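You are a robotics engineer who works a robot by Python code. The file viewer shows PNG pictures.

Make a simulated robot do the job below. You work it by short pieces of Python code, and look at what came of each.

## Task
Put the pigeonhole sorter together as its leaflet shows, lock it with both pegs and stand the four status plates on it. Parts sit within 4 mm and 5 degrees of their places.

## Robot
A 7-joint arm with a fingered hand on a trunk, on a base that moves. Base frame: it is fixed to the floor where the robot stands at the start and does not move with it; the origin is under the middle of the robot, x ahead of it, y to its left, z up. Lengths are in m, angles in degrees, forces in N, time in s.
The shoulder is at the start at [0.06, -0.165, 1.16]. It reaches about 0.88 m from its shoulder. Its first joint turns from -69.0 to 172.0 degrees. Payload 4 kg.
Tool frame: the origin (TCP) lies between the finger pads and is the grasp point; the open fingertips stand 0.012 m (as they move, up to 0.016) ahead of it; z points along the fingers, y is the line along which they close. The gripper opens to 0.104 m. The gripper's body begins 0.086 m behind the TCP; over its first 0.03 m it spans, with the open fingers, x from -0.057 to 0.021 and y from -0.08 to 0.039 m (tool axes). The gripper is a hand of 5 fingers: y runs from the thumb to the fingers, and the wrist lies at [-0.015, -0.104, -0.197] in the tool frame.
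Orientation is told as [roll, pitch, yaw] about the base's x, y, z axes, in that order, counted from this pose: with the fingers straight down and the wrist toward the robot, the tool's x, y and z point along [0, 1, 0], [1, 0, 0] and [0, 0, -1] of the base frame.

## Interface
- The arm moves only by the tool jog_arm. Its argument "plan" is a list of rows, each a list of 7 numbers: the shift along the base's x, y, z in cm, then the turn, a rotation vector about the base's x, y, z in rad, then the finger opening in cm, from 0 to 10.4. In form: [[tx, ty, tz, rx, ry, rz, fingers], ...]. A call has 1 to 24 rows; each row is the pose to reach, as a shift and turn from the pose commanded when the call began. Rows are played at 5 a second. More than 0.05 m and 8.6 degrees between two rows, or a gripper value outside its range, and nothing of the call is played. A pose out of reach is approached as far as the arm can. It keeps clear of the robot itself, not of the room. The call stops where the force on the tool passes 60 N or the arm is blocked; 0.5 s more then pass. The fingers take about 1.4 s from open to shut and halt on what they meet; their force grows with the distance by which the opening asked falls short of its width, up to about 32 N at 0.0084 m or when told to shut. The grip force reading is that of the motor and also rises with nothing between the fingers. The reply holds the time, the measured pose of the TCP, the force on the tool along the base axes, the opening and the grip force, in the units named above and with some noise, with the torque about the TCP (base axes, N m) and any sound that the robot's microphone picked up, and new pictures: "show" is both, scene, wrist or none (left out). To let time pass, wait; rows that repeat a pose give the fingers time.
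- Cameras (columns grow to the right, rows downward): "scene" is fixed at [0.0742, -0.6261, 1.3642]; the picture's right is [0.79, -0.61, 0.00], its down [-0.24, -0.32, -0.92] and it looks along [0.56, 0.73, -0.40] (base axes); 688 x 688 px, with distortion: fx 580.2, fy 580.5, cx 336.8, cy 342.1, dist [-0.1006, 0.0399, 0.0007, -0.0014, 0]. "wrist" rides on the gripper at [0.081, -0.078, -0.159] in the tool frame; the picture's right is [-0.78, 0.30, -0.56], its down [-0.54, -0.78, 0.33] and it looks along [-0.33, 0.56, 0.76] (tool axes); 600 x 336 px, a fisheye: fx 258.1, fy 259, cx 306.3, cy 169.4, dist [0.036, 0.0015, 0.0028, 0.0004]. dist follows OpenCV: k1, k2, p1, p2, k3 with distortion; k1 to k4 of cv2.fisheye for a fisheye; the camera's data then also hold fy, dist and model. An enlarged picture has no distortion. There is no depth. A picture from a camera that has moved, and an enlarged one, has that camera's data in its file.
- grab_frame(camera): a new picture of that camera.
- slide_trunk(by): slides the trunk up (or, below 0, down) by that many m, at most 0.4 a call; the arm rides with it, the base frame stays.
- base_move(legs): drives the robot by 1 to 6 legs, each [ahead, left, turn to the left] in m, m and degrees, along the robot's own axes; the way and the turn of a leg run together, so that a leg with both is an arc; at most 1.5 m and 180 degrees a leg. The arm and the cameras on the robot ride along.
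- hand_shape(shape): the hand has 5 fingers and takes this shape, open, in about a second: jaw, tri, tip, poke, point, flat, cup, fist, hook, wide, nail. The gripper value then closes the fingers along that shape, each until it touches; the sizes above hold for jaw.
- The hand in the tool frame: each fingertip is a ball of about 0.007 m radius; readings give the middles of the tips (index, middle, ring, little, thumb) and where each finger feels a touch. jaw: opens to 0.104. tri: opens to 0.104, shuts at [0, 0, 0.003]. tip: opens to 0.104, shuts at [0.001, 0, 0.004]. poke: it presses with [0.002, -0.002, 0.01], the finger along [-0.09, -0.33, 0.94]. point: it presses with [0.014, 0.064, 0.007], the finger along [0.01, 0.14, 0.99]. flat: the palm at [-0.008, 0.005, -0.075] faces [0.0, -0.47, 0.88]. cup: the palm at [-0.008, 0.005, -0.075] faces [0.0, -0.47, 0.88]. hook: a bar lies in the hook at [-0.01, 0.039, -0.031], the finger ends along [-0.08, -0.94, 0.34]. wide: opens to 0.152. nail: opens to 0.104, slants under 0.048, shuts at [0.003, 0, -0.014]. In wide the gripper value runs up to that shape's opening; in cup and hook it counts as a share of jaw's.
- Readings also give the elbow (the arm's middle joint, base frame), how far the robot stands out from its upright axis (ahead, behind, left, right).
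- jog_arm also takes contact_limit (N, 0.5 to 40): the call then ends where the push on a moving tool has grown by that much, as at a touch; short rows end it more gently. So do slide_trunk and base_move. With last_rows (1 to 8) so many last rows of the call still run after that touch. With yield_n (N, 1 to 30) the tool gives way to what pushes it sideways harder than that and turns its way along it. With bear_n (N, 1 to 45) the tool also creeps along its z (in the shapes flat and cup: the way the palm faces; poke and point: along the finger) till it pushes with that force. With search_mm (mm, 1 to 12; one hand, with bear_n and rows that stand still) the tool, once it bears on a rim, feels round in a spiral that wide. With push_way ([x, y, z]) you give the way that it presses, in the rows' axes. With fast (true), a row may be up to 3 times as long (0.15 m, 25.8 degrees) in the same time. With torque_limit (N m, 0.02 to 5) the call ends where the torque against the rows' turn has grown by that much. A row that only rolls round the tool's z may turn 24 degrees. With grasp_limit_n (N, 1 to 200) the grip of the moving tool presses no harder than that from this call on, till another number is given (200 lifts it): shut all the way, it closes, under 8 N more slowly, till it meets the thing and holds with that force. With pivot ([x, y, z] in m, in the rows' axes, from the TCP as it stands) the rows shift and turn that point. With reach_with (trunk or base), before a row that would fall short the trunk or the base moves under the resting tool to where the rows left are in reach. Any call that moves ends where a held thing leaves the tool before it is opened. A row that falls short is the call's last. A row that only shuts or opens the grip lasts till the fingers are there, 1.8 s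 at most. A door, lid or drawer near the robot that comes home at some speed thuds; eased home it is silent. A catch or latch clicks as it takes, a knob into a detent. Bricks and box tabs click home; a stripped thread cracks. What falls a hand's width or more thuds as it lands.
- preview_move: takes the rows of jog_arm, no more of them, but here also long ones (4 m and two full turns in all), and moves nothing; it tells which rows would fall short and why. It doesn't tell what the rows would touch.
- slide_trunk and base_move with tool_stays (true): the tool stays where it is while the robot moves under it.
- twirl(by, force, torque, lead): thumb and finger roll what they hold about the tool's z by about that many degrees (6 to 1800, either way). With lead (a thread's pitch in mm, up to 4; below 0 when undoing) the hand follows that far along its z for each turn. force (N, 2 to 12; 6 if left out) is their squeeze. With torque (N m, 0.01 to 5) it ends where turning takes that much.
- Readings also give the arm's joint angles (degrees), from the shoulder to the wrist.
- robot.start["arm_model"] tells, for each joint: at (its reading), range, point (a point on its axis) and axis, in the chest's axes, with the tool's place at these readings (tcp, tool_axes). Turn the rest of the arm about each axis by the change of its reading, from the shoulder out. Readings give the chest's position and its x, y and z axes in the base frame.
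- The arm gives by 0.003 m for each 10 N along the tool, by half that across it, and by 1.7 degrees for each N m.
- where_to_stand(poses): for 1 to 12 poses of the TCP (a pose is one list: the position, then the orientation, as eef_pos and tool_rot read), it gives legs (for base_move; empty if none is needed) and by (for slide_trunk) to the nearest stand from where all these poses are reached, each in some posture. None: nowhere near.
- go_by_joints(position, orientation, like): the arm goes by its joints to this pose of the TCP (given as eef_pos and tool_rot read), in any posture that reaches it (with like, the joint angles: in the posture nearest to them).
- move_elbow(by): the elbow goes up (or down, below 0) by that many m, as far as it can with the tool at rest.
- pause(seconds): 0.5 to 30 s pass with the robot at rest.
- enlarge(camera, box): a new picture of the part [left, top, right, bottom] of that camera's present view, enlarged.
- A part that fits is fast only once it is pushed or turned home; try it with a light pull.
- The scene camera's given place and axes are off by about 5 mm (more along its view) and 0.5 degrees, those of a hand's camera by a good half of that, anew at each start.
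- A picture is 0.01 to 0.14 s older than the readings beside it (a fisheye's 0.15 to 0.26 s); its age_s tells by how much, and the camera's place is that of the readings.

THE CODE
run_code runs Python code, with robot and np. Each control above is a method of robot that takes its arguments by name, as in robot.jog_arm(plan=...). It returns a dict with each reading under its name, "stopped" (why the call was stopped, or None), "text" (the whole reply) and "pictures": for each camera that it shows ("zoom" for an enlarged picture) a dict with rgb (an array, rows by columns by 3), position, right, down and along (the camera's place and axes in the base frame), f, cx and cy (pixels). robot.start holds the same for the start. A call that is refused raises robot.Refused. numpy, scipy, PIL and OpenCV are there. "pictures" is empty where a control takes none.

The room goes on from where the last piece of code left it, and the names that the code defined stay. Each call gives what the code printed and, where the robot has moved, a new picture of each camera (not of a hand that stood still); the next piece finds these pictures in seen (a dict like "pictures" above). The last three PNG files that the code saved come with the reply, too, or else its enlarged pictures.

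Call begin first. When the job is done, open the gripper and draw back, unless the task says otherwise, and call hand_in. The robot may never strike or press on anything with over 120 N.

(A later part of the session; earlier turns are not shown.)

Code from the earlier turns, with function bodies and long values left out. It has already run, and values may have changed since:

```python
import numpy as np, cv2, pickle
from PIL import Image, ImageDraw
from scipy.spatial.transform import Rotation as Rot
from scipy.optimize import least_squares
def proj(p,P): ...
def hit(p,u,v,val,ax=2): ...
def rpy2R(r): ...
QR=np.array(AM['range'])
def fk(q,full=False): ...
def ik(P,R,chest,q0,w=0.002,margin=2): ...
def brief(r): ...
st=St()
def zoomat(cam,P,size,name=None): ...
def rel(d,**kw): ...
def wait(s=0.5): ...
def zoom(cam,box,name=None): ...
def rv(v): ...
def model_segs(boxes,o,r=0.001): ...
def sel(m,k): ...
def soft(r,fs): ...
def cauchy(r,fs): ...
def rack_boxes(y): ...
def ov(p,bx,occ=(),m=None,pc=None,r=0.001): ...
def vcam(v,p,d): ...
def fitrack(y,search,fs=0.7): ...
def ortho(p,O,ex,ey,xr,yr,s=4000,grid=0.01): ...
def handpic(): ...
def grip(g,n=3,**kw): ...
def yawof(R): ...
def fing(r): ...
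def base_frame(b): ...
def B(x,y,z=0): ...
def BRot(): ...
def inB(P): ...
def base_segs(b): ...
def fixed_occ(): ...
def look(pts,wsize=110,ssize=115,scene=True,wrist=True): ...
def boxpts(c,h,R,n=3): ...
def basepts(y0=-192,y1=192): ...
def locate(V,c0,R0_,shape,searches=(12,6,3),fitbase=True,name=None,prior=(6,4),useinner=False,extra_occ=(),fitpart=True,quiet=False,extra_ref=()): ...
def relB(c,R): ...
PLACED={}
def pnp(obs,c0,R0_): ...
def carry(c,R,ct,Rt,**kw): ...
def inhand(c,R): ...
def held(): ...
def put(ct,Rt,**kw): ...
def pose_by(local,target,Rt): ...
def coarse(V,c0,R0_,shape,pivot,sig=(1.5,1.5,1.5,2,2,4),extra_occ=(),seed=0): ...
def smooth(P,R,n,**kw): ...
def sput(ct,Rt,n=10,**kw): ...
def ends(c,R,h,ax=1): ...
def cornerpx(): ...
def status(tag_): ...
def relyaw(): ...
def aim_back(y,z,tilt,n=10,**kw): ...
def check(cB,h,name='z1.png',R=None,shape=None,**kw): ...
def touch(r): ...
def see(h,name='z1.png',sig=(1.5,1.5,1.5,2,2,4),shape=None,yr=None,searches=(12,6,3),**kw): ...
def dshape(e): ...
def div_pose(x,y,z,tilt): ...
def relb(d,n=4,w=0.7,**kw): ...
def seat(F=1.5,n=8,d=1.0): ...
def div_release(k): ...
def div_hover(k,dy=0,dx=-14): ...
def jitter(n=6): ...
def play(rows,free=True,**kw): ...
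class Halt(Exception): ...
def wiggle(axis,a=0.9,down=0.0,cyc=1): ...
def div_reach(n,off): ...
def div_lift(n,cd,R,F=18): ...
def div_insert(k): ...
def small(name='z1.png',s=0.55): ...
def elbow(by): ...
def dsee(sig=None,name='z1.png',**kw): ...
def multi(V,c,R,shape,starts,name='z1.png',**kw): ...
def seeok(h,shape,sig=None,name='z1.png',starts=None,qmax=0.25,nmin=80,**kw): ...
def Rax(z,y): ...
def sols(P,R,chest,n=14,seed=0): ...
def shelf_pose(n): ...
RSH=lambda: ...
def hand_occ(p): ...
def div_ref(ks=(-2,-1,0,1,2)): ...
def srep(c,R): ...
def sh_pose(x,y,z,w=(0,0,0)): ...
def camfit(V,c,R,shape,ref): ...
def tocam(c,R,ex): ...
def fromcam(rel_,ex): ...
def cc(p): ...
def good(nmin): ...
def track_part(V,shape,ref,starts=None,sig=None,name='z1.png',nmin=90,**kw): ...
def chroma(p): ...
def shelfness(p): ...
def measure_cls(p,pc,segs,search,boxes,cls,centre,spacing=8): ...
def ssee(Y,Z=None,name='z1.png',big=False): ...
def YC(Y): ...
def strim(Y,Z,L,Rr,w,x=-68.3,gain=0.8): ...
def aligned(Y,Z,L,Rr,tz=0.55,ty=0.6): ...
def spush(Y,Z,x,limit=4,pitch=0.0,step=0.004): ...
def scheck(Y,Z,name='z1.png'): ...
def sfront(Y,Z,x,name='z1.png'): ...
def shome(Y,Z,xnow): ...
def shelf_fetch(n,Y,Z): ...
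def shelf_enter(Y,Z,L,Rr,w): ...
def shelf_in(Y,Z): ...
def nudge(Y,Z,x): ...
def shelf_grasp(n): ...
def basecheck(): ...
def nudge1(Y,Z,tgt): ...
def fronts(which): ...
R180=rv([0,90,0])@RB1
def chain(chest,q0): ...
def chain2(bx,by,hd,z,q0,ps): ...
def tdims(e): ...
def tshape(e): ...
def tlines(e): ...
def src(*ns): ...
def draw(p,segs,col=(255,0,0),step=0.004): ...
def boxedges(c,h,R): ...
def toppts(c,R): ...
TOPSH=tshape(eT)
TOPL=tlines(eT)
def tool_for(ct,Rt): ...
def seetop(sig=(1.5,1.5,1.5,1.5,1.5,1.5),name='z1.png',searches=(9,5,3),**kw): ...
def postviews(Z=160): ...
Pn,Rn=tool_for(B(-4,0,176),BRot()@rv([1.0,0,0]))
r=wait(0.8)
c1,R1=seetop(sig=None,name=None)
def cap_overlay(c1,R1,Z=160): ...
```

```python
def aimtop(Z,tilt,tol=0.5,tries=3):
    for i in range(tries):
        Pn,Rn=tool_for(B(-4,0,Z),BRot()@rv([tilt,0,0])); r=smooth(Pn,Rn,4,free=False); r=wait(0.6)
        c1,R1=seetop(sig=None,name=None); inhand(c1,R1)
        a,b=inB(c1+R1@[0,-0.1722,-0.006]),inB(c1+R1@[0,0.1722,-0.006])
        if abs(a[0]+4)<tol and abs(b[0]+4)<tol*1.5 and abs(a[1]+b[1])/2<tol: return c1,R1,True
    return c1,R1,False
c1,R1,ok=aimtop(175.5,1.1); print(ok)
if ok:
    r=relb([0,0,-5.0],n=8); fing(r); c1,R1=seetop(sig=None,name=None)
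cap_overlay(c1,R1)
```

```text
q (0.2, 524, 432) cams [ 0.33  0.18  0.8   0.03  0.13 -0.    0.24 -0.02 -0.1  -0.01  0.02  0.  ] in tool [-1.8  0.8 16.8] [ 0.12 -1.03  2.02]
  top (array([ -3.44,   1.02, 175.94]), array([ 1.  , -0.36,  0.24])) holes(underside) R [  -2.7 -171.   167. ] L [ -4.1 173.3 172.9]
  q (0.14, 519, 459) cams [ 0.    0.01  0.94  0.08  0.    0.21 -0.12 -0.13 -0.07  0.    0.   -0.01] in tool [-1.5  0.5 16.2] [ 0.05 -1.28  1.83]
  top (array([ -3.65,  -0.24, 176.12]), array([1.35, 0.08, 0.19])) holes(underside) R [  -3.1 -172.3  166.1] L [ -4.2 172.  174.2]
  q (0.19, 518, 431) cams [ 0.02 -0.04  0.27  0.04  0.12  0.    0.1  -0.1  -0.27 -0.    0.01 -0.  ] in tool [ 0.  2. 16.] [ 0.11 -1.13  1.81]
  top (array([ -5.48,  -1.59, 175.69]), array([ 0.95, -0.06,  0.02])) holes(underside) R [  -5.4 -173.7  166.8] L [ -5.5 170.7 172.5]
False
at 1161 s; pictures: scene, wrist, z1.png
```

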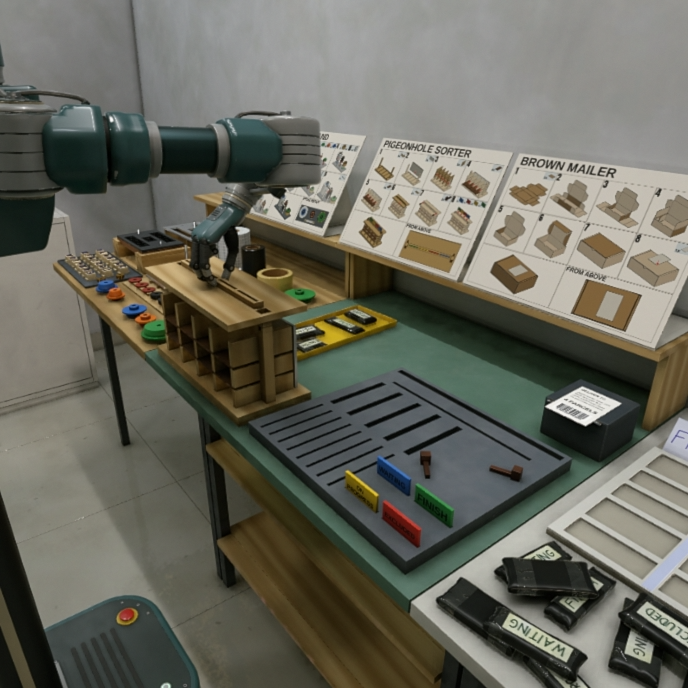

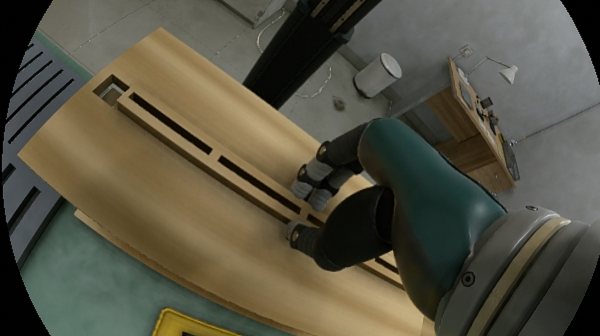

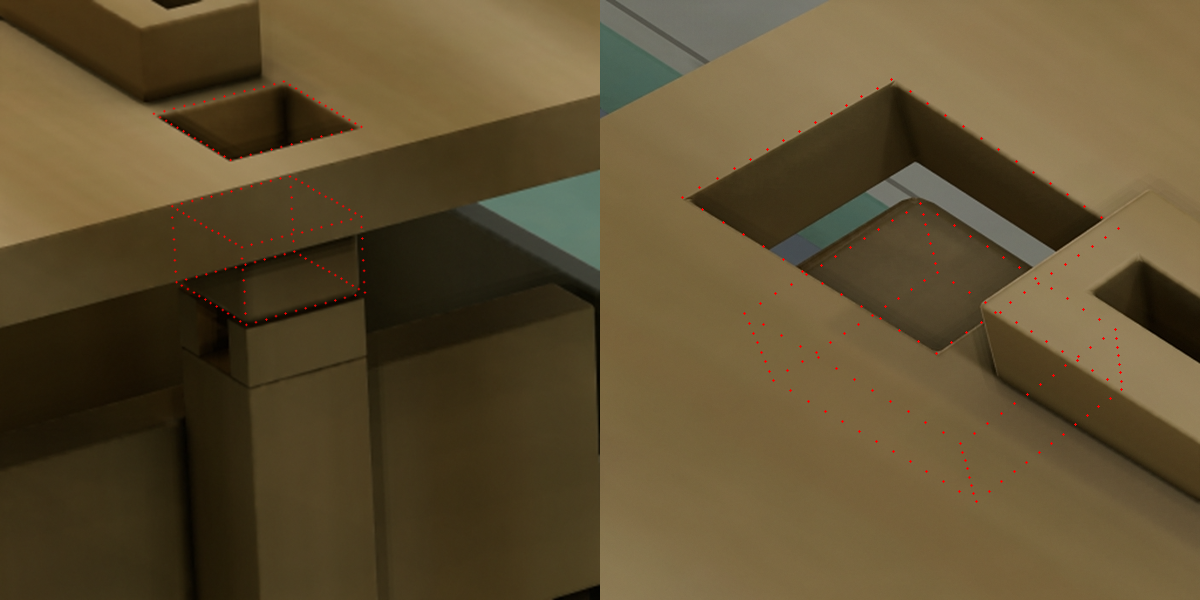

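```python
for i in range(3):
    r=relb([0,0,-1.8],n=3,w=0.5); print(r['mean force'],r['moment'])
    if r['mean force'][2]>-4: break
c1,R1=seetop(sig=None,name=None)
cap_overlay(c1,R1)
```

```text
[0.09, 0.19, -4.83] [-0.05, -0.03, 0.03]
[-0.38, 0.0, -4.9] [0.0, -0.04, 0.03]
[0.03, 0.05, -5.44] [0.0, 0.03, 0.01]
  q (0.14, 576, 505) cams [-0.37 -0.03  0.09 -0.    0.03  0.06 -0.39 -0.39  0.14  0.01 -0.01 -0.  ] in tool [-1.2  1.1 17.2] [ 0.21 -1.17  1.87]
  top (array([ -4.57,  -0.27, 169.11]), array([ 0.99, -0.16, -0.05])) holes(underside) R [  -4.7 -172.3  160.1] L [ -4.4 172.  166.1]
at 1165 s; pictures: scene, wrist, z1.png
```

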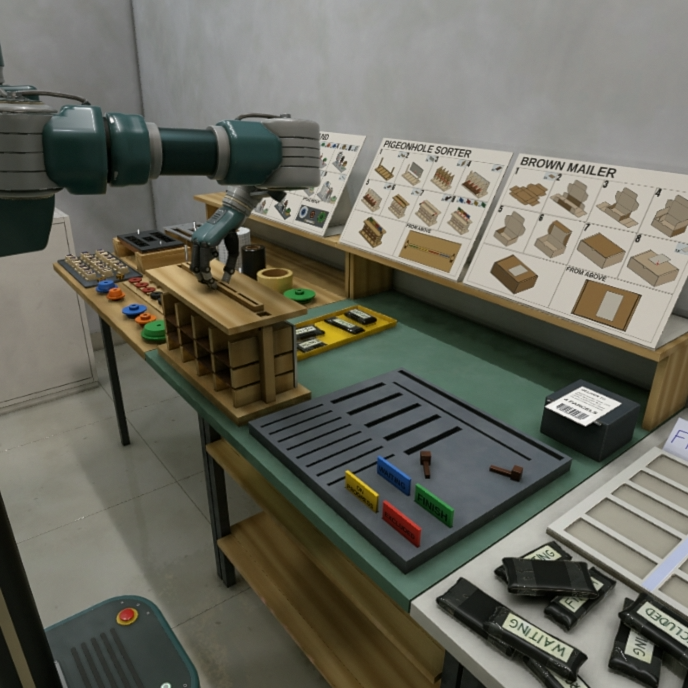

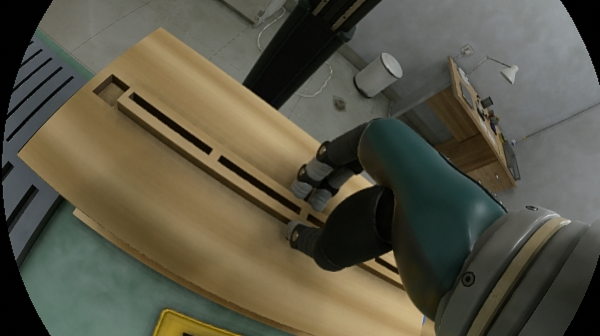

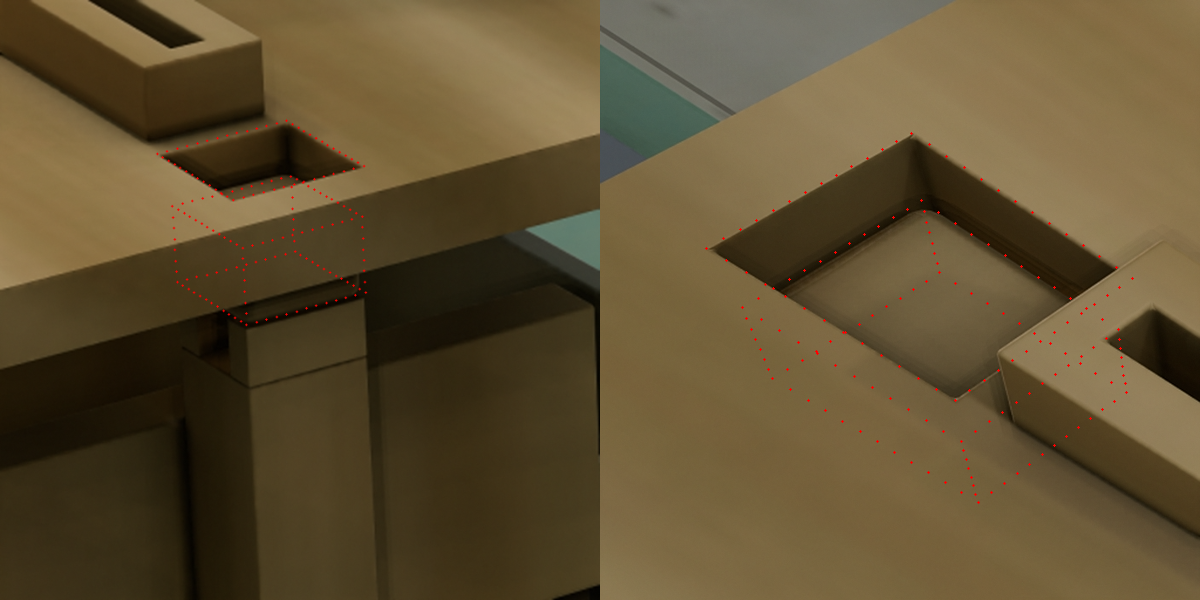

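```python
inhand(c1,R1)
def turn_about(Pv,w,d=(0,0,0),n=3):
    D=BRot()@rv(w)@BRot().T; smooth(Pv+D@(st.C-Pv)+BRot()@np.array(d)/1000,D@st.CR,n,free=False); return wait(0.5)
for i in range(3):
    cc_,RR_=held(); r=turn_about(cc_+RR_@[0,-0.1722,0],[-0.33,0,0]); print(r['mean force'],r['moment'])
    if r['mean force'][2]>-4.2 or abs(r['moment'][0])>0.12: break
c1,R1=seetop(sig=None,name=None)
postviews(165)
```

```text
[0.48, 0.0, -5.37] [0.02, -0.04, 0.05]
[-0.5, 0.15, -5.36] [-0.02, -0.01, 0.03]
[0.11, -0.04, -4.66] [0.02, -0.01, 0.02]
  q (0.16, 577, 492) cams [ 0.64 -0.21  1.14  0.04  0.04  0.05 -0.28 -0.41  0.17  0.01 -0.   -0.01] in tool [-1.4  0.8 17.2] [ 0.01 -0.49  1.96]
  top (array([ -4.29,  -0.09, 166.08]), array([-0.68,  0.03, -0.13])) holes(underside) R [  -4.7 -172.4  162.1] L [ -3.9 172.  158. ]
at 1169 s; pictures: scene, wrist, z1.png
```

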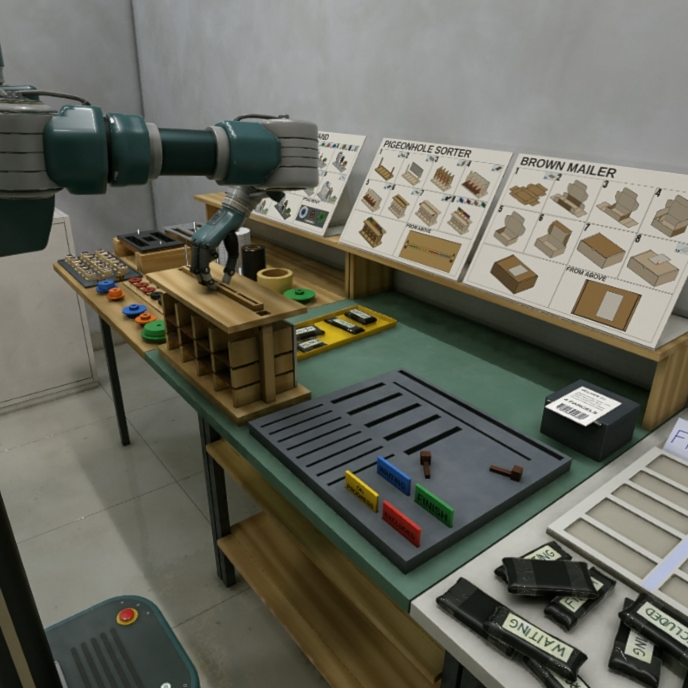

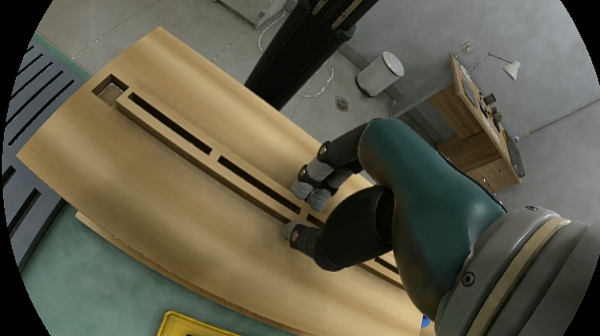

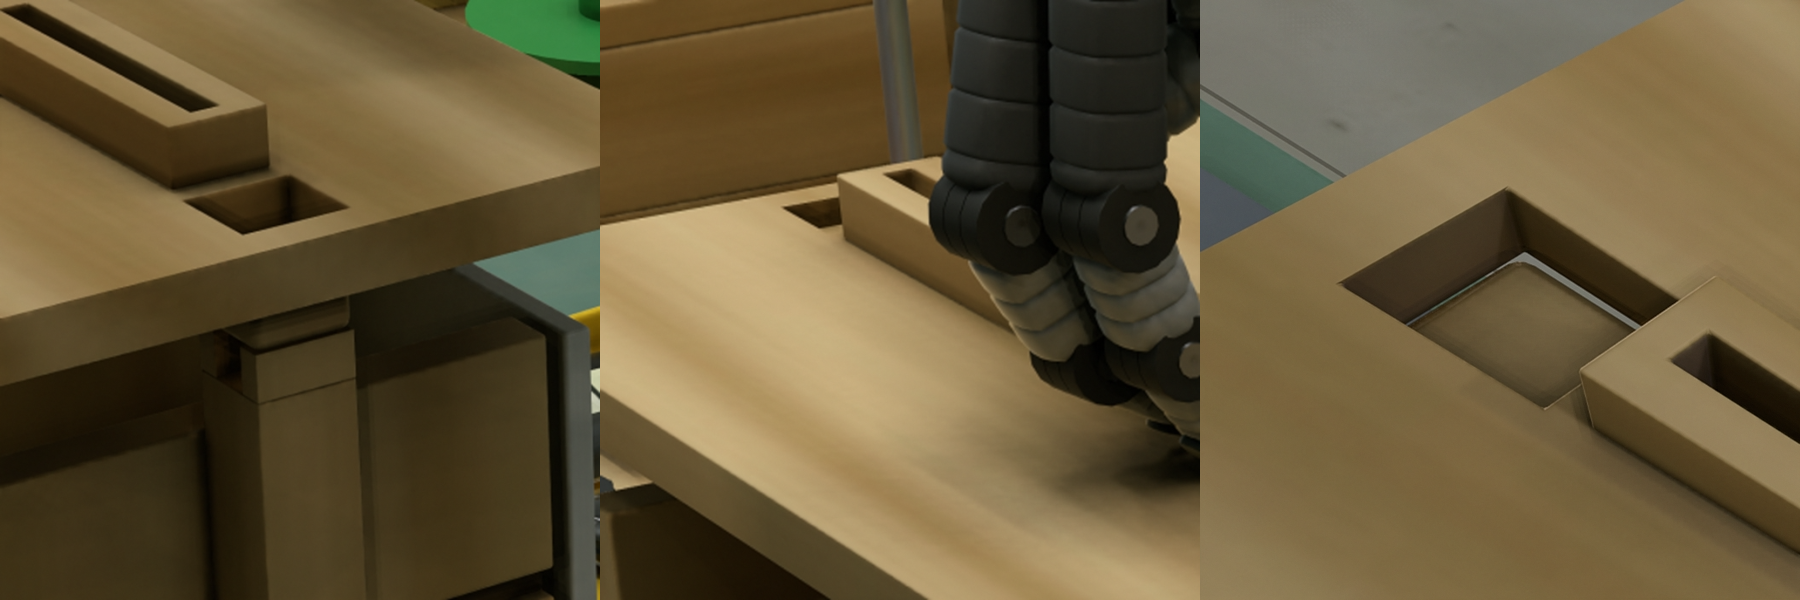

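```python
inhand(c1,R1)
cc_,RR_=held(); r=turn_about(cc_+RR_@[0,0.1722,0],[0.6,0,0]); print(r['mean force'],r['moment'])
for i in range(6):
    r=relb([0,0,-2.5],n=3,w=0.5); print(inB(held()[0]).round(1),r['mean force'],r['moment'])
    if r['mean force'][2]>-3.8 or abs(r['moment'][0])>0.15: break
c1,R1=seetop(sig=None,name=None)
postviews(155)
```

```text
[-0.4, 1.09, -5.23] [0.02, -0.03, 0.02]
[ -4.3  -0.1 161.8] [0.26, 1.06, -5.63] [0.0, 0.01, 0.0]
[ -4.3  -0.1 159.3] [-0.28, 1.18, -4.69] [-0.01, -0.04, 0.0]
[ -4.3  -0.1 156.8] [0.29, -0.24, -5.16] [-0.01, 0.02, 0.07]
[ -4.3  -0.1 154.3] [-0.04, 0.8, -5.02] [0.03, -0.02, 0.0]
[ -4.3  -0.1 151.8] [0.36, -0.04, -5.31] [0.0, 0.02, 0.03]
[ -4.3  -0.1 149.3] [0.81, 0.58, -4.9] [-0.03, 0.0, 0.01]
  q (0.13, 514, 481) cams [-0.39 -0.48  0.25  0.01  0.05 -0.   -0.29 -0.17  0.17  0.   -0.   -0.02] in tool [-1.2  1.  16.9] [ 0.58 -0.55  1.83]
  top (array([ -4.49,  -0.26, 149.59]), array([-0.01, -0.55, -0.01])) holes(underside) R [  -4.4 -172.5  143.6] L [ -4.4 171.9 143.6]
at 1178 s; pictures: scene, wrist, z1.png
```

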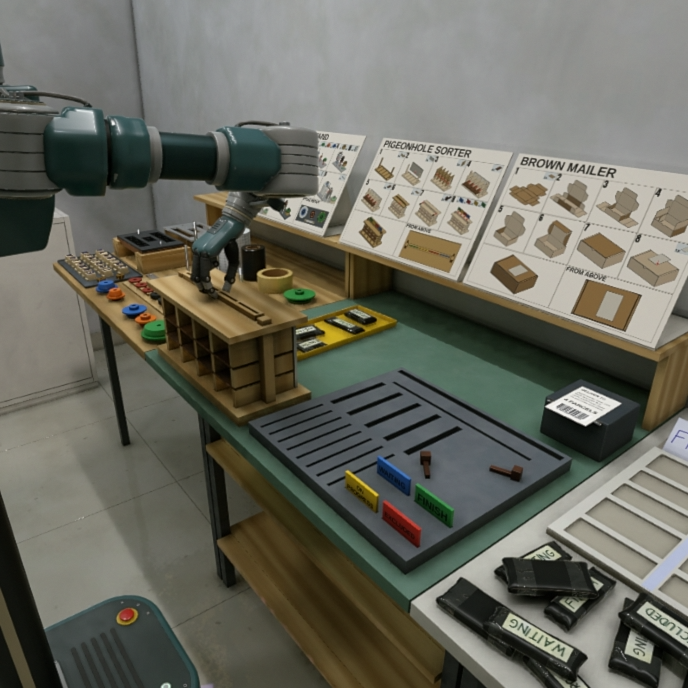

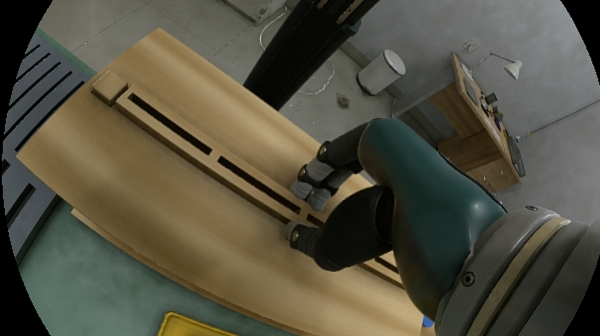

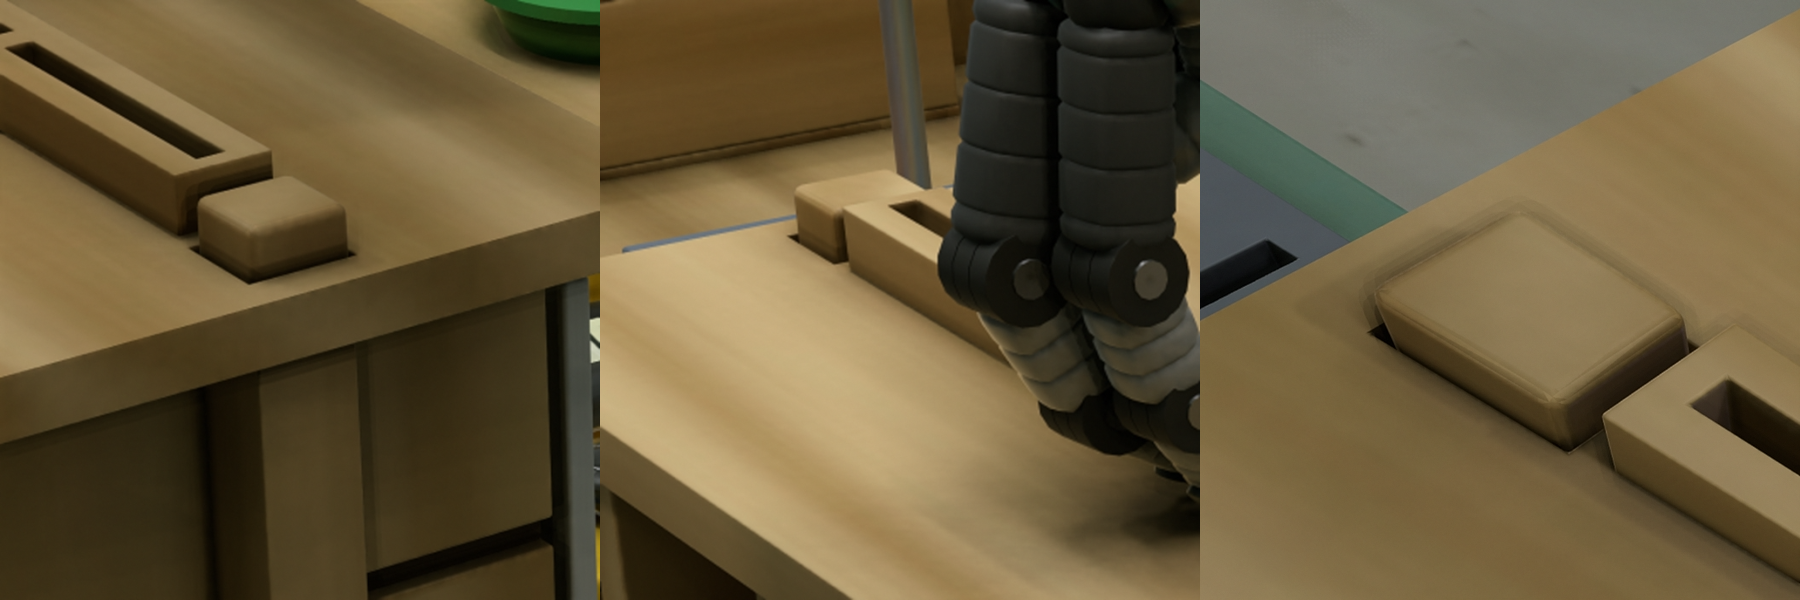

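```python
inhand(c1,R1)
r=turn_about(held()[0],[0,0.5,0],d=(0.2,0,0))
for d in(3,3,3,2,1.2,1,0.8,0.8,0.8,0.8):
    r=relb([0,0,-d],n=3,w=0.5); print(inB(held()[0]).round(1),r['mean force'],r['moment'])
    if r['mean force'][2]>-0.5 or abs(r['moment'][0])>0.25: break
c1,R1=seetop(sig=None,name=None)
postviews(145)
```

```text
[ -4.3  -0.3 146.6] [-0.4, 0.54, -4.91] [0.0, 0.01, -0.02]
[ -4.3  -0.3 143.6] [0.33, -0.06, -4.97] [-0.02, -0.01, 0.01]
[ -4.3  -0.3 140.6] [0.27, -0.16, -5.38] [-0.01, -0.02, 0.0]
[ -4.3  -0.3 138.6] [0.14, 0.16, -5.45] [-0.05, -0.03, 0.02]
[ -4.3  -0.3 137.4] [0.08, 0.14, -4.89] [0.0, 0.0, 0.05]
[ -4.3  -0.3 136.4] [0.77, 0.46, -2.94] [-0.01, -0.04, 0.0]
[ -4.3  -0.3 135.6] [0.77, 1.3, -2.1] [0.01, 0.01, -0.03]
[ -4.3  -0.3 134.8] [-0.74, 1.3, 0.43] [-0.03, -0.01, 0.04]
  q (0.11, 469, 444) cams [-0.44  0.75  0.57  0.1   0.1  -0.04 -0.38 -0.37  0.22  0.01 -0.    0.01] in tool [-1.4  1.1 15.9] [ 0.53 -0.6   1.9 ]
  top (array([ -4.36,  -0.1 , 135.81]), array([ 0.04,  0.01, -0.07])) holes(underside) R [  -4.6 -172.3  129.7] L [ -4.1 172.1 129.9]
at 1191 s; pictures: scene, wrist, z1.png
```

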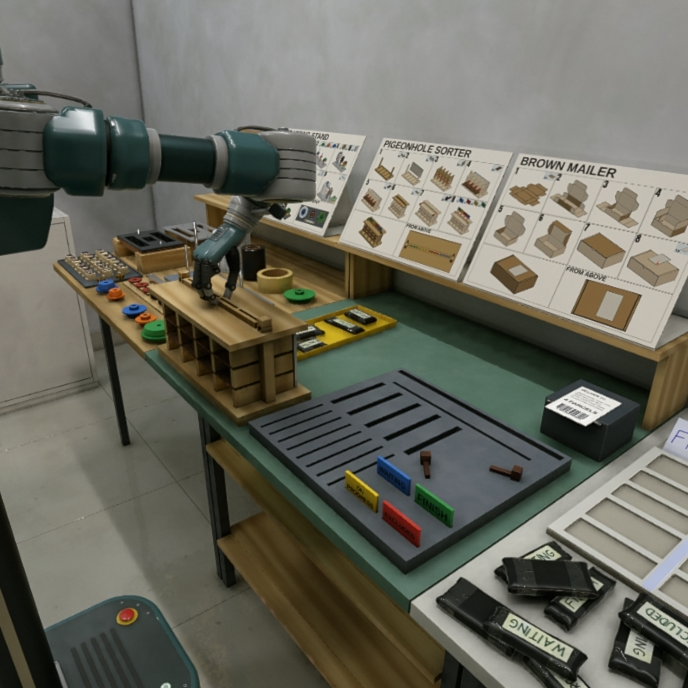

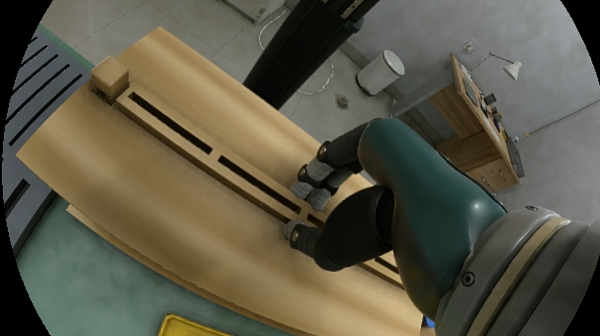

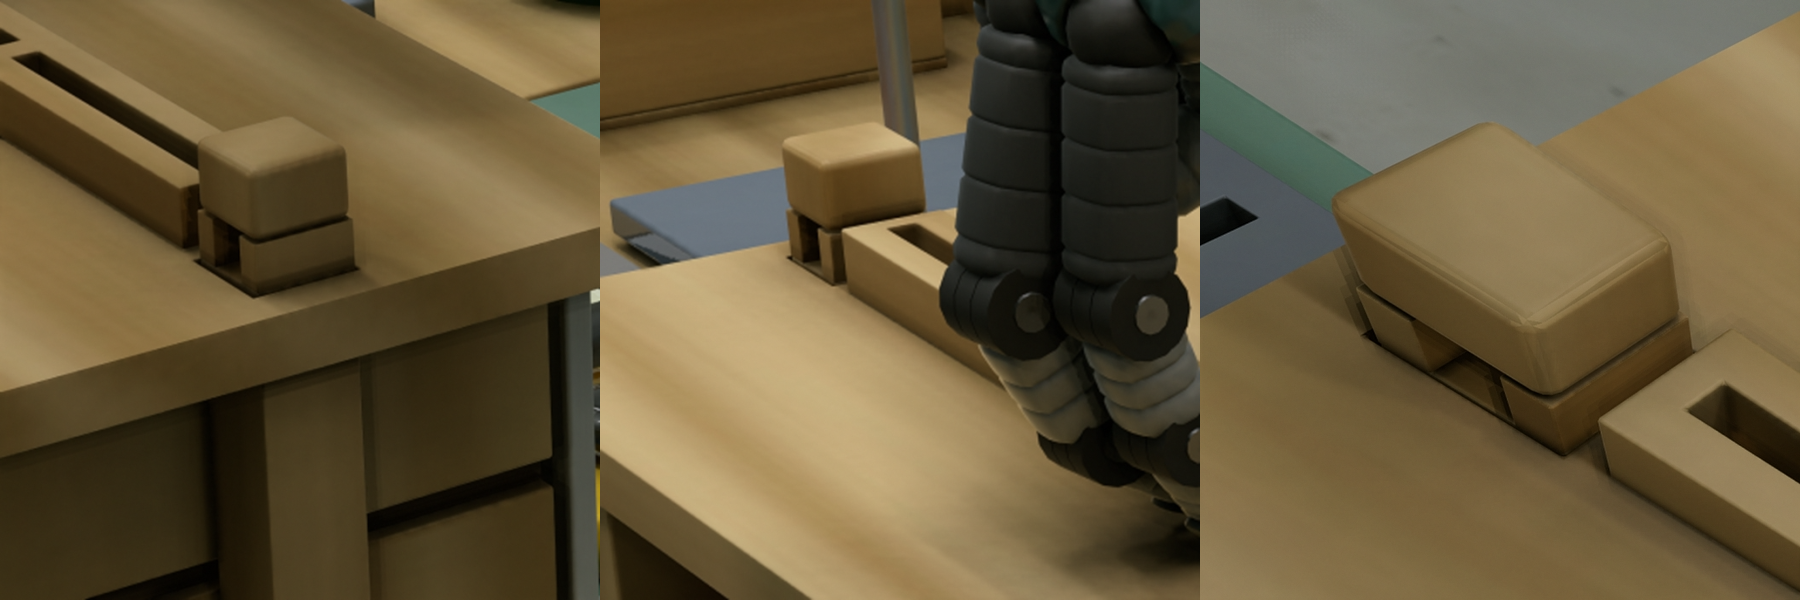

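```python
cTOP,RTOP=c1,R1
r=relb([0,0,0.8],n=2,w=0)
r=grip(0.032,n=4); r=rel([0,0,0.004],n=2,free=False,quiet=True); fing(r); print(touch(r))
r=rel([0,0,0.05],step=0.012,quiet=True,hold=2)
V=look(np.r_[toppts(cTOP,RTOP),basepts()],wsize=90,ssize=100)
cTOP,RTOP=locate(V,cTOP,RTOP,TOPSH,searches=(6,3),fitbase=True,lines=TOPL,quiet=True); print(locate.q,relB(cTOP,RTOP))
a=zoom('scene',[375,190,480,280]); b=zoom('scene',[405,190,475,240])
Image.fromarray(a['rgb']).save('z1.png'); Image.fromarray(b['rgb']).save('z2.png')
```

```text
w 0.033 gf 0.1 tips [[0.0078, 0.0227, 0.0046], [-0.008, 0.0235, 0.0022], [-0.0247, -0.0066, -0.0548], [-0.0356, -0.0085, -0.062], [-0.0007, -0.0234, 0.0022]] [] meanF None M [-0.01, 0.01, 0.0]
[]
(0.13, 497, 465) (array([ -3.92,   0.15, 135.74]), array([ 0.05,  0.01, -0.17]))
at 1196 s; pictures: scene, wrist, z1.png, z2.png
```

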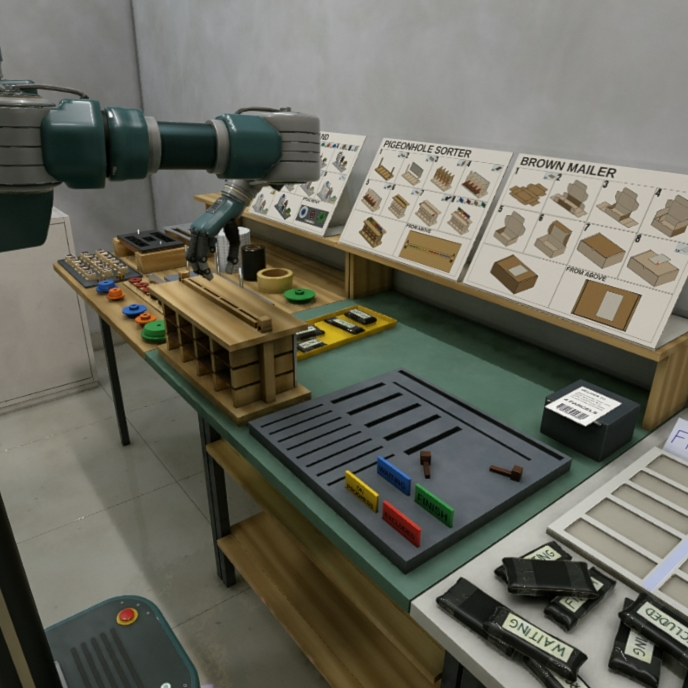

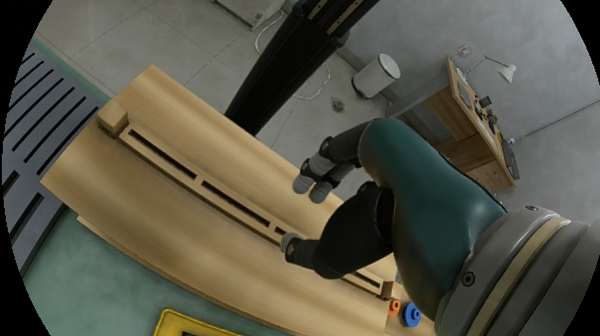

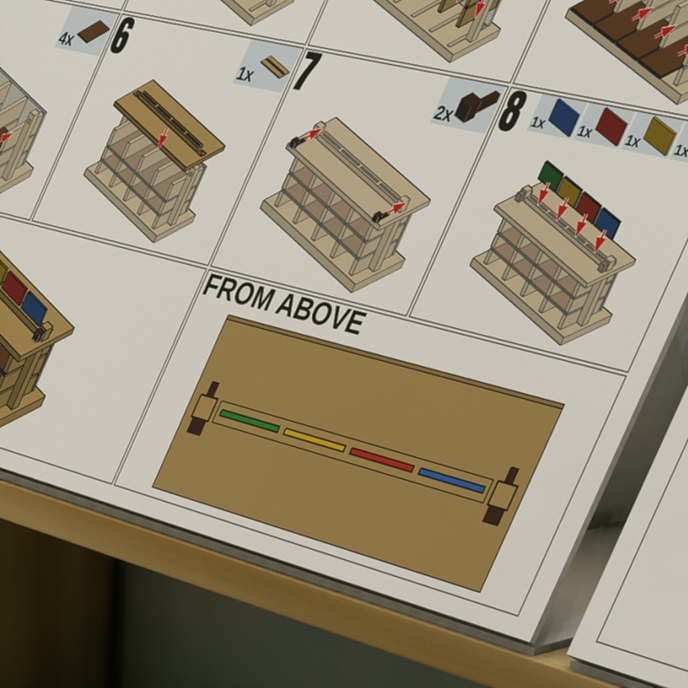

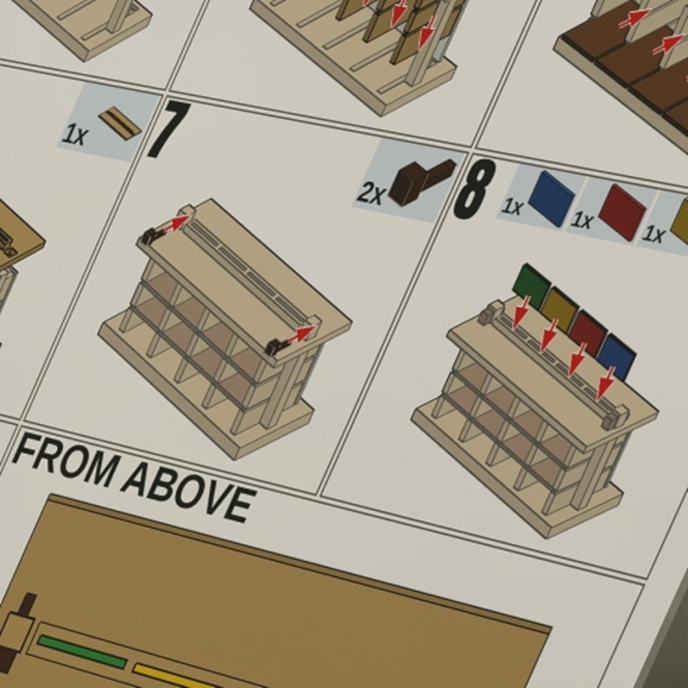

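```python
PLACED['top']=((-4,0,135.9),(78.8,191.9,6.0)); PLACED['rail']=((-4,0,147.9),(9.8,156.8,6.0))
ims=[]
for Y in(-117,-39):
    p=zoomat('wrist',B(-4,Y,154),130); p={**p,**locate.cams[0],'fixed':True}
    ims.append(np.array(ortho(p,B(-4,Y,153.8),-BRot()[:,1],BRot()[:,0],(-0.05,0.05),(-0.015,0.015),s=10000,grid=0.005)))
for Y in(-117,-39,39,117):
    p=zoomat('scene',B(-4,Y,154),60); p={**p,**locate.cams[1],'fixed':True}
    ims.append(np.array(ortho(p,B(-4,Y,153.8),-BRot()[:,1],BRot()[:,0],(-0.05,0.05),(-0.015,0.015),s=10000,grid=0.005)))
print([i.shape for i in ims]); Image.fromarray(np.vstack(ims)).save('z1.png')
a=zoom('scene',[405,443,449,487]); b=zoom('scene',[483,449,527,493]); PZ=[a,b]
Image.fromarray(np.hstack([a['rgb'],b['rgb']])).save('z2.png')
```

```text
[(300, 1000, 3), (300, 1000, 3), (300, 1000, 3), (300, 1000, 3), (300, 1000, 3), (300, 1000, 3)]
at 1196 s; pictures: z1.png, z2.png
```

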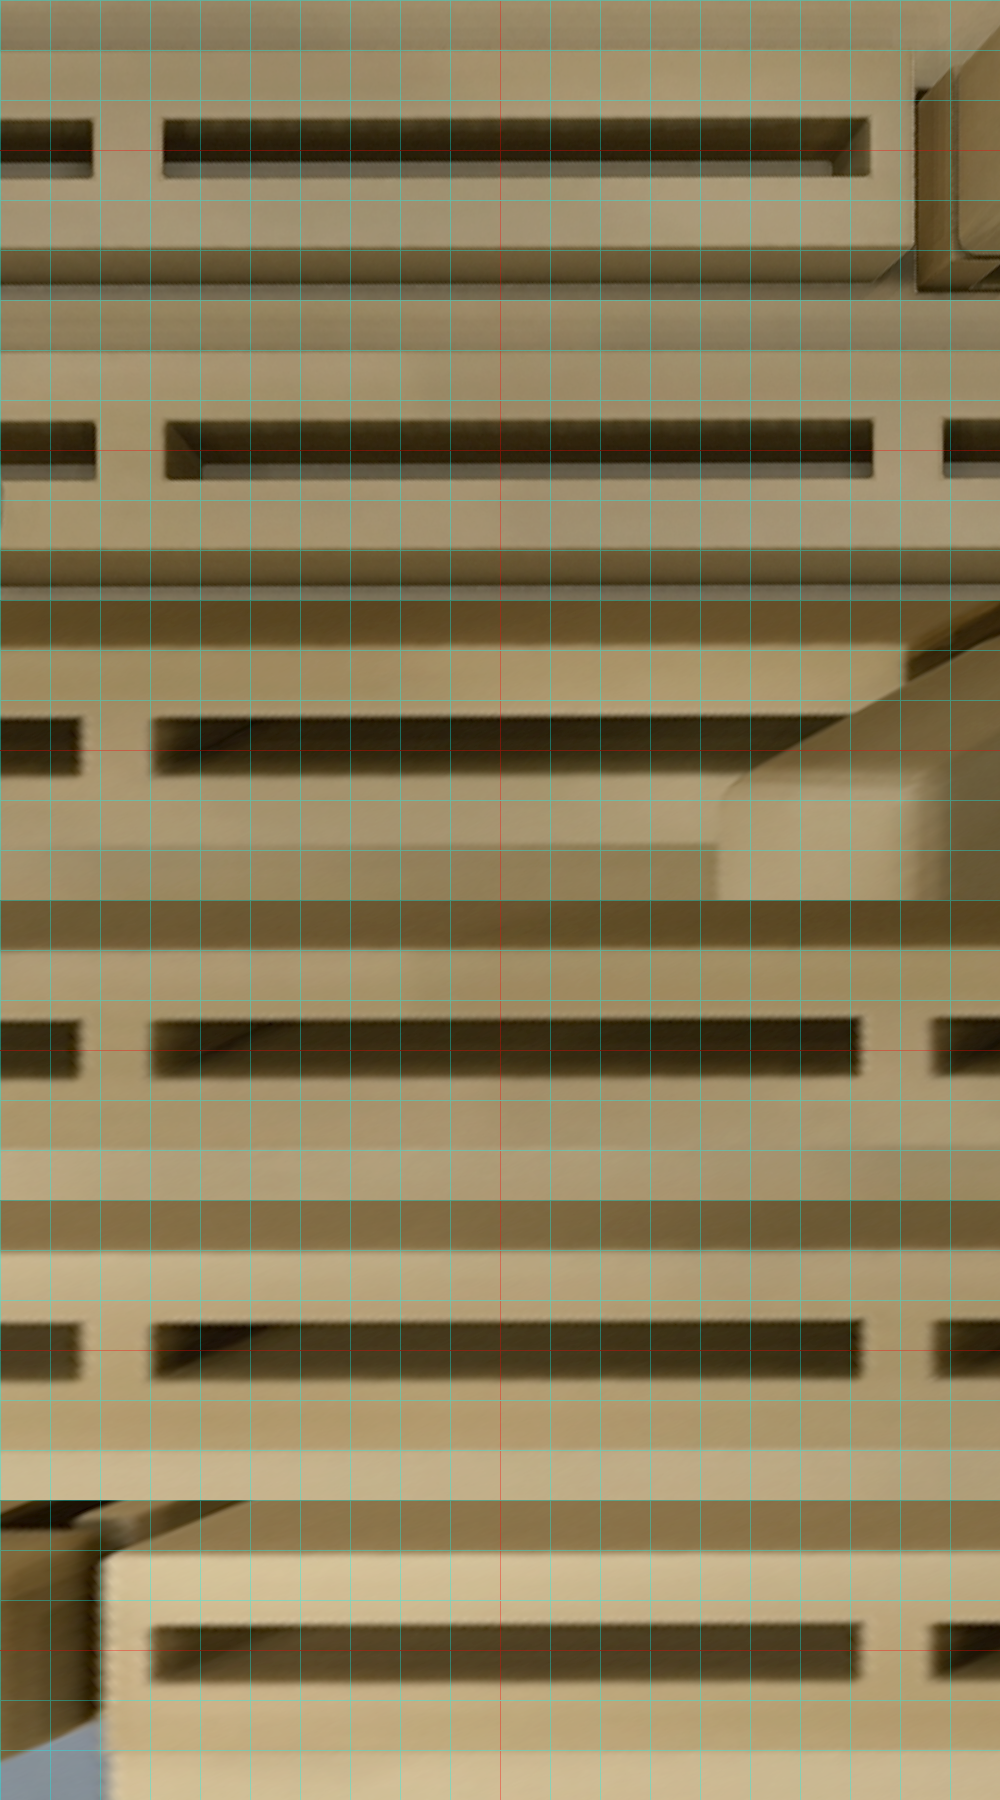

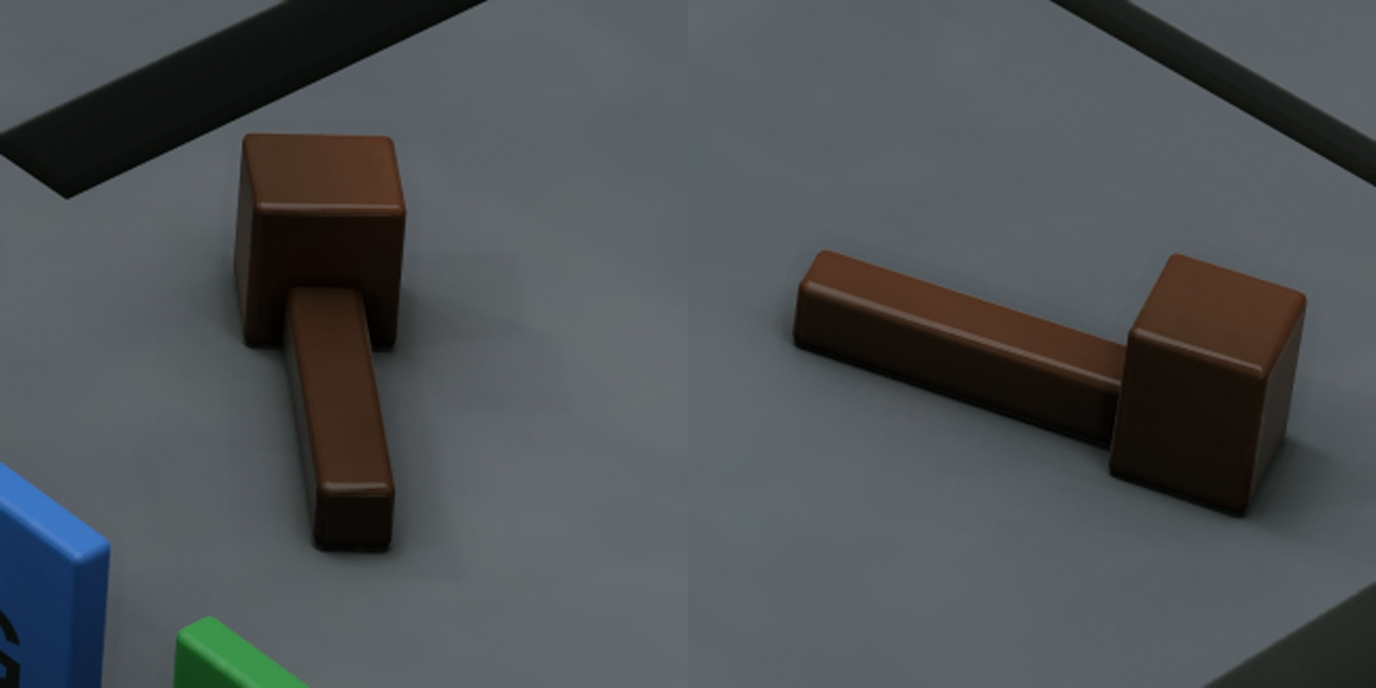

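```python
zr=0.8245
def pegguess(p,hb,tipb):
    a=np.array([hit(p,u,v,zr) for u,v in hb]); t=np.array([hit(p,u,v,zr+0.0005) for u,v in tipb]); return a,t
print(pegguess(PZ[0],[(243,346),(396,348)],[(315,549),(390,551)]))
print(pegguess(PZ[1],[(1111-688,473),(1245-688,515),(1286-688,440)],[(795-688,346)]))
def pdims(e): return np.array([8,8,20,38,4,0.5,8.5])+np.array(e)
def pshape(e):
    hx,hy,H,L,w,z0,z1=pdims(e)/1000
    return [((0,0,H/2),(hx,hy,H/2)),((hx+L/2-0.001,0,(z0+z1)/2),(L/2+0.001,w,(z1-z0)/2))]
obsA=[((-1,-1,1),(244,134)),((-1,1,1),(392,137)),((1,1,1),(407,208)),((1,-1,1),(257,206)),((1,-1,0),(243,347)),((1,1,0),(397,349))]
obsB=[((1,-1,1),(1174-688,253)),((-1,-1,1),(1307-688,294)),((-1,1,1),(1262-688,373)),((1,1,1),(1131-688,332)),((1,1,0),(1110-688,474)),((-1,1,0),(1246-688,517))]
shA=[((-1,1),(317,484)),((1,1),(395,486)),((-1,0),(314,550)),((1,0),(391,552))]
shB=[((-1,1),(822-688,250)),((1,1),(799-688,285)),((1,0),(794-688,347))]
def f(x):
    hx,hy,H,L,w,z0,z1=pdims(x[6:])/1000; out=[]
    for p,o,s,(X,Y,a) in((PZ[0],obsA,shA,x[:3]),(PZ[1],obsB,shB,x[3:6])):
        Rr=rv([0,0,a]); c_=np.array([X,Y,zr]); pc=cc(p)
        for (i,j,k),uv in o: out+=list(proj(pc,c_+Rr@[i*hx,j*hy,k*H])[0]-uv)
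        for (j,k),uv in s: out+=list(proj(pc,c_+Rr@[hx+L,j*w,z1 if k else z0])[0]-uv)
    return np.array(out)
s=least_squares(f,np.r_[0.64,-0.11,-135,0.72,-0.22,135,np.zeros(7)],x_scale=[.001,.001,1,.001,.001,1]+[1]*7); print(s.x[:6],pdims(s.x[6:]),np.abs(s.fun).max())
PEG=[(np.array([s.x[3*i],s.x[3*i+1],zr]),rv([0,0,s.x[3*i+2]])) for i in range(2)]; eP=s.x[6:].copy()
```

```text
(array([[ 0.636 , -0.1092,  0.8245],
       [ 0.6487, -0.1194,  0.8245]]), array([[ 0.6163, -0.1391,  0.825 ],
       [ 0.6222, -0.1441,  0.825 ]]))
(array([[ 0.7175, -0.2211,  0.8245],
       [ 0.7226, -0.2337,  0.8245],
       [ 0.7364, -0.2286,  0.8245]]), array([[ 0.7084, -0.1879,  0.825 ]]))
[   0.6402   -0.1214 -130.2774    0.7198   -0.2352  111.3179] [ 6.665   7.8445 17.5604 34.0206  3.8401 -0.1755  7.7487] 3.810357587361068
at 1196 s; pictures: none, as the robot has not moved
```

```python
print(st.chest,st.q)
def chain(chest,q0,ps,n=6):
    q=np.array(q0,float); out=[]; p0,r0=fk(q); p0=p0+chest
    y0=None
    for P,yaw in ps:
        P=np.array(P,float)
        if y0 is None: y0=yaw; p0=P; q,err=ik(P,rpy2R([0,0,yaw]),chest,q)
        worst=0
        for t in np.linspace(0,1,n+1)[1:]:
            q,err=ik(p0+(P-p0)*t,rpy2R([0,0,y0+(yaw-y0)*t]),chest,q); worst=max(worst,err)
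        p0,y0=P,yaw; m=np.minimum(q-QR[:,0],QR[:,1]-q)
        out.append((q.round(0).astype(int).tolist(),round(worst,3),int(m.min()),(fk(q,True)[2][3]+chest).round(2).tolist()))
    return out
ps=[((0.55,0.3,1.08),180),((0.64,-0.121,0.95),140),((0.64,-0.121,0.838),140),((0.64,-0.121,1.0),140),((0.50,0.195,1.05),0),((0.48,0.195,0.98),-90),((0.535,0.195,0.98),-90)]
for ch in([0.135,0.3,1.30],[0.12,0.22,1.26],[0.1,0.15,1.26],[0.05,0.25,1.3]):
    print(ch)
    for o in chain(np.array(ch),st.q,ps): print('  ',o)
```

```text
[0.1416 0.2995 1.3071] [  86.    11.2  -98.1   82.1  122.   -94.4 -110.8]
[0.135, 0.3, 1.3]
   ([91, 22, -95, 90, 126, -99, -111], np.float64(0.0), 16, [0.52, 0.03, 1.3])
   ([78, 47, -101, 37, 119, -104, -152], np.float64(0.0), 10, [0.43, -0.1, 1.24])
   ([64, 31, -99, 7, 118, -99, -168], np.float64(0.054), 4, [0.46, -0.02, 1.17])
   ([82, 50, -97, 43, 116, -109, -147], np.float64(0.012), 6, [0.42, -0.11, 1.27])
   ([131, 34, -145, 142, 57, -55, 113], np.float64(0.19), 2, [0.42, -0.04, 1.48])
   ([77, 36, -98, 125, 75, -113, 170], np.float64(0.255), 2, [0.47, -0.05, 1.23])
   ([81, 31, -101, 115, 75, -113, 170], np.float64(0.234), 2, [0.49, -0.03, 1.25])
[0.12, 0.22, 1.26]
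   ([94, 8, -93, 77, 129, -102, -108], np.float64(0.0), 13, [0.52, 0.03, 1.28])
   ([83, 48, -99, 53, 121, -102, -136], np.float64(0.0), 12, [0.42, -0.18, 1.23])
   ([71, 39, -100, 37, 120, -96, -146], np.float64(0.0), 19, [0.44, -0.14, 1.17])
   ([87, 50, -98, 56, 121, -106, -132], np.float64(0.0), 8, [0.41, -0.19, 1.25])
   ([100, 36, -102, 142, 55, -91, 108], np.float64(0.012), 2, [0.46, -0.13, 1.31])
   ([134, -19, -145, 115, 132, -59, 170], np.float64(0.159), 2, [0.42, 0.17, 1.47])
   ([127, -12, -145, 106, 124, -66, 170], np.float64(0.037), 2, [0.45, 0.14, 1.45])
[0.1, 0.15, 1.26]
   ([93, -5, -92, 58, 128, -105, -112], np.float64(0.0), 9, [0.49, 0.04, 1.28])
   ([82, 42, -98, 55, 122, -99, -128], np.float64(0.0), 15, [0.42, -0.23, 1.22])
   ([72, 34, -99, 40, 121, -93, -139], np.float64(0.0), 21, [0.44, -0.19, 1.16])
   ([87, 44, -97, 58, 123, -103, -125], np.float64(0.0), 11, [0.42, -0.24, 1.24])
   ([88, 23, -91, 132, 52, -101, 105], np.float64(0.0), 12, [0.48, -0.13, 1.25])
   ([128, -21, -139, 102, 133, -69, 170], np.float64(0.13), 2, [0.41, 0.12, 1.44])
   ([124, -20, -142, 92, 130, -73, 166], np.float64(0.022), 2, [0.43, 0.11, 1.42])
[0.05, 0.25, 1.3]
   ([91, 6, -96, 60, 124, -107, -123], np.float64(0.0), 7, [0.45, 0.07, 1.3])
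   ([77, 26, -97, 7, 114, -105, -159], np.float64(0.124), 4, [0.42, -0.04, 1.23])
   ([67, 25, -97, 7, 116, -89, -162], np.float64(0.257), 4, [0.4, -0.04, 1.18])
   ([82, 26, -98, 7, 114, -111, -158], np.float64(0.219), 3, [0.42, -0.05, 1.25])
   ([78, 44, -89, 132, 42, -89, 88], np.float64(0.0), 12, [0.36, -0.14, 1.25])
   ([82, 21, -102, 104, 77, -113, 170], np.float64(0.105), 2, [0.43, -0.02, 1.25])
   ([83, 18, -102, 94, 75, -112, 167], np.float64(0.081), 2, [0.44, 0.0, 1.26])
at 1196 s; pictures: none, as the robot has not moved
```

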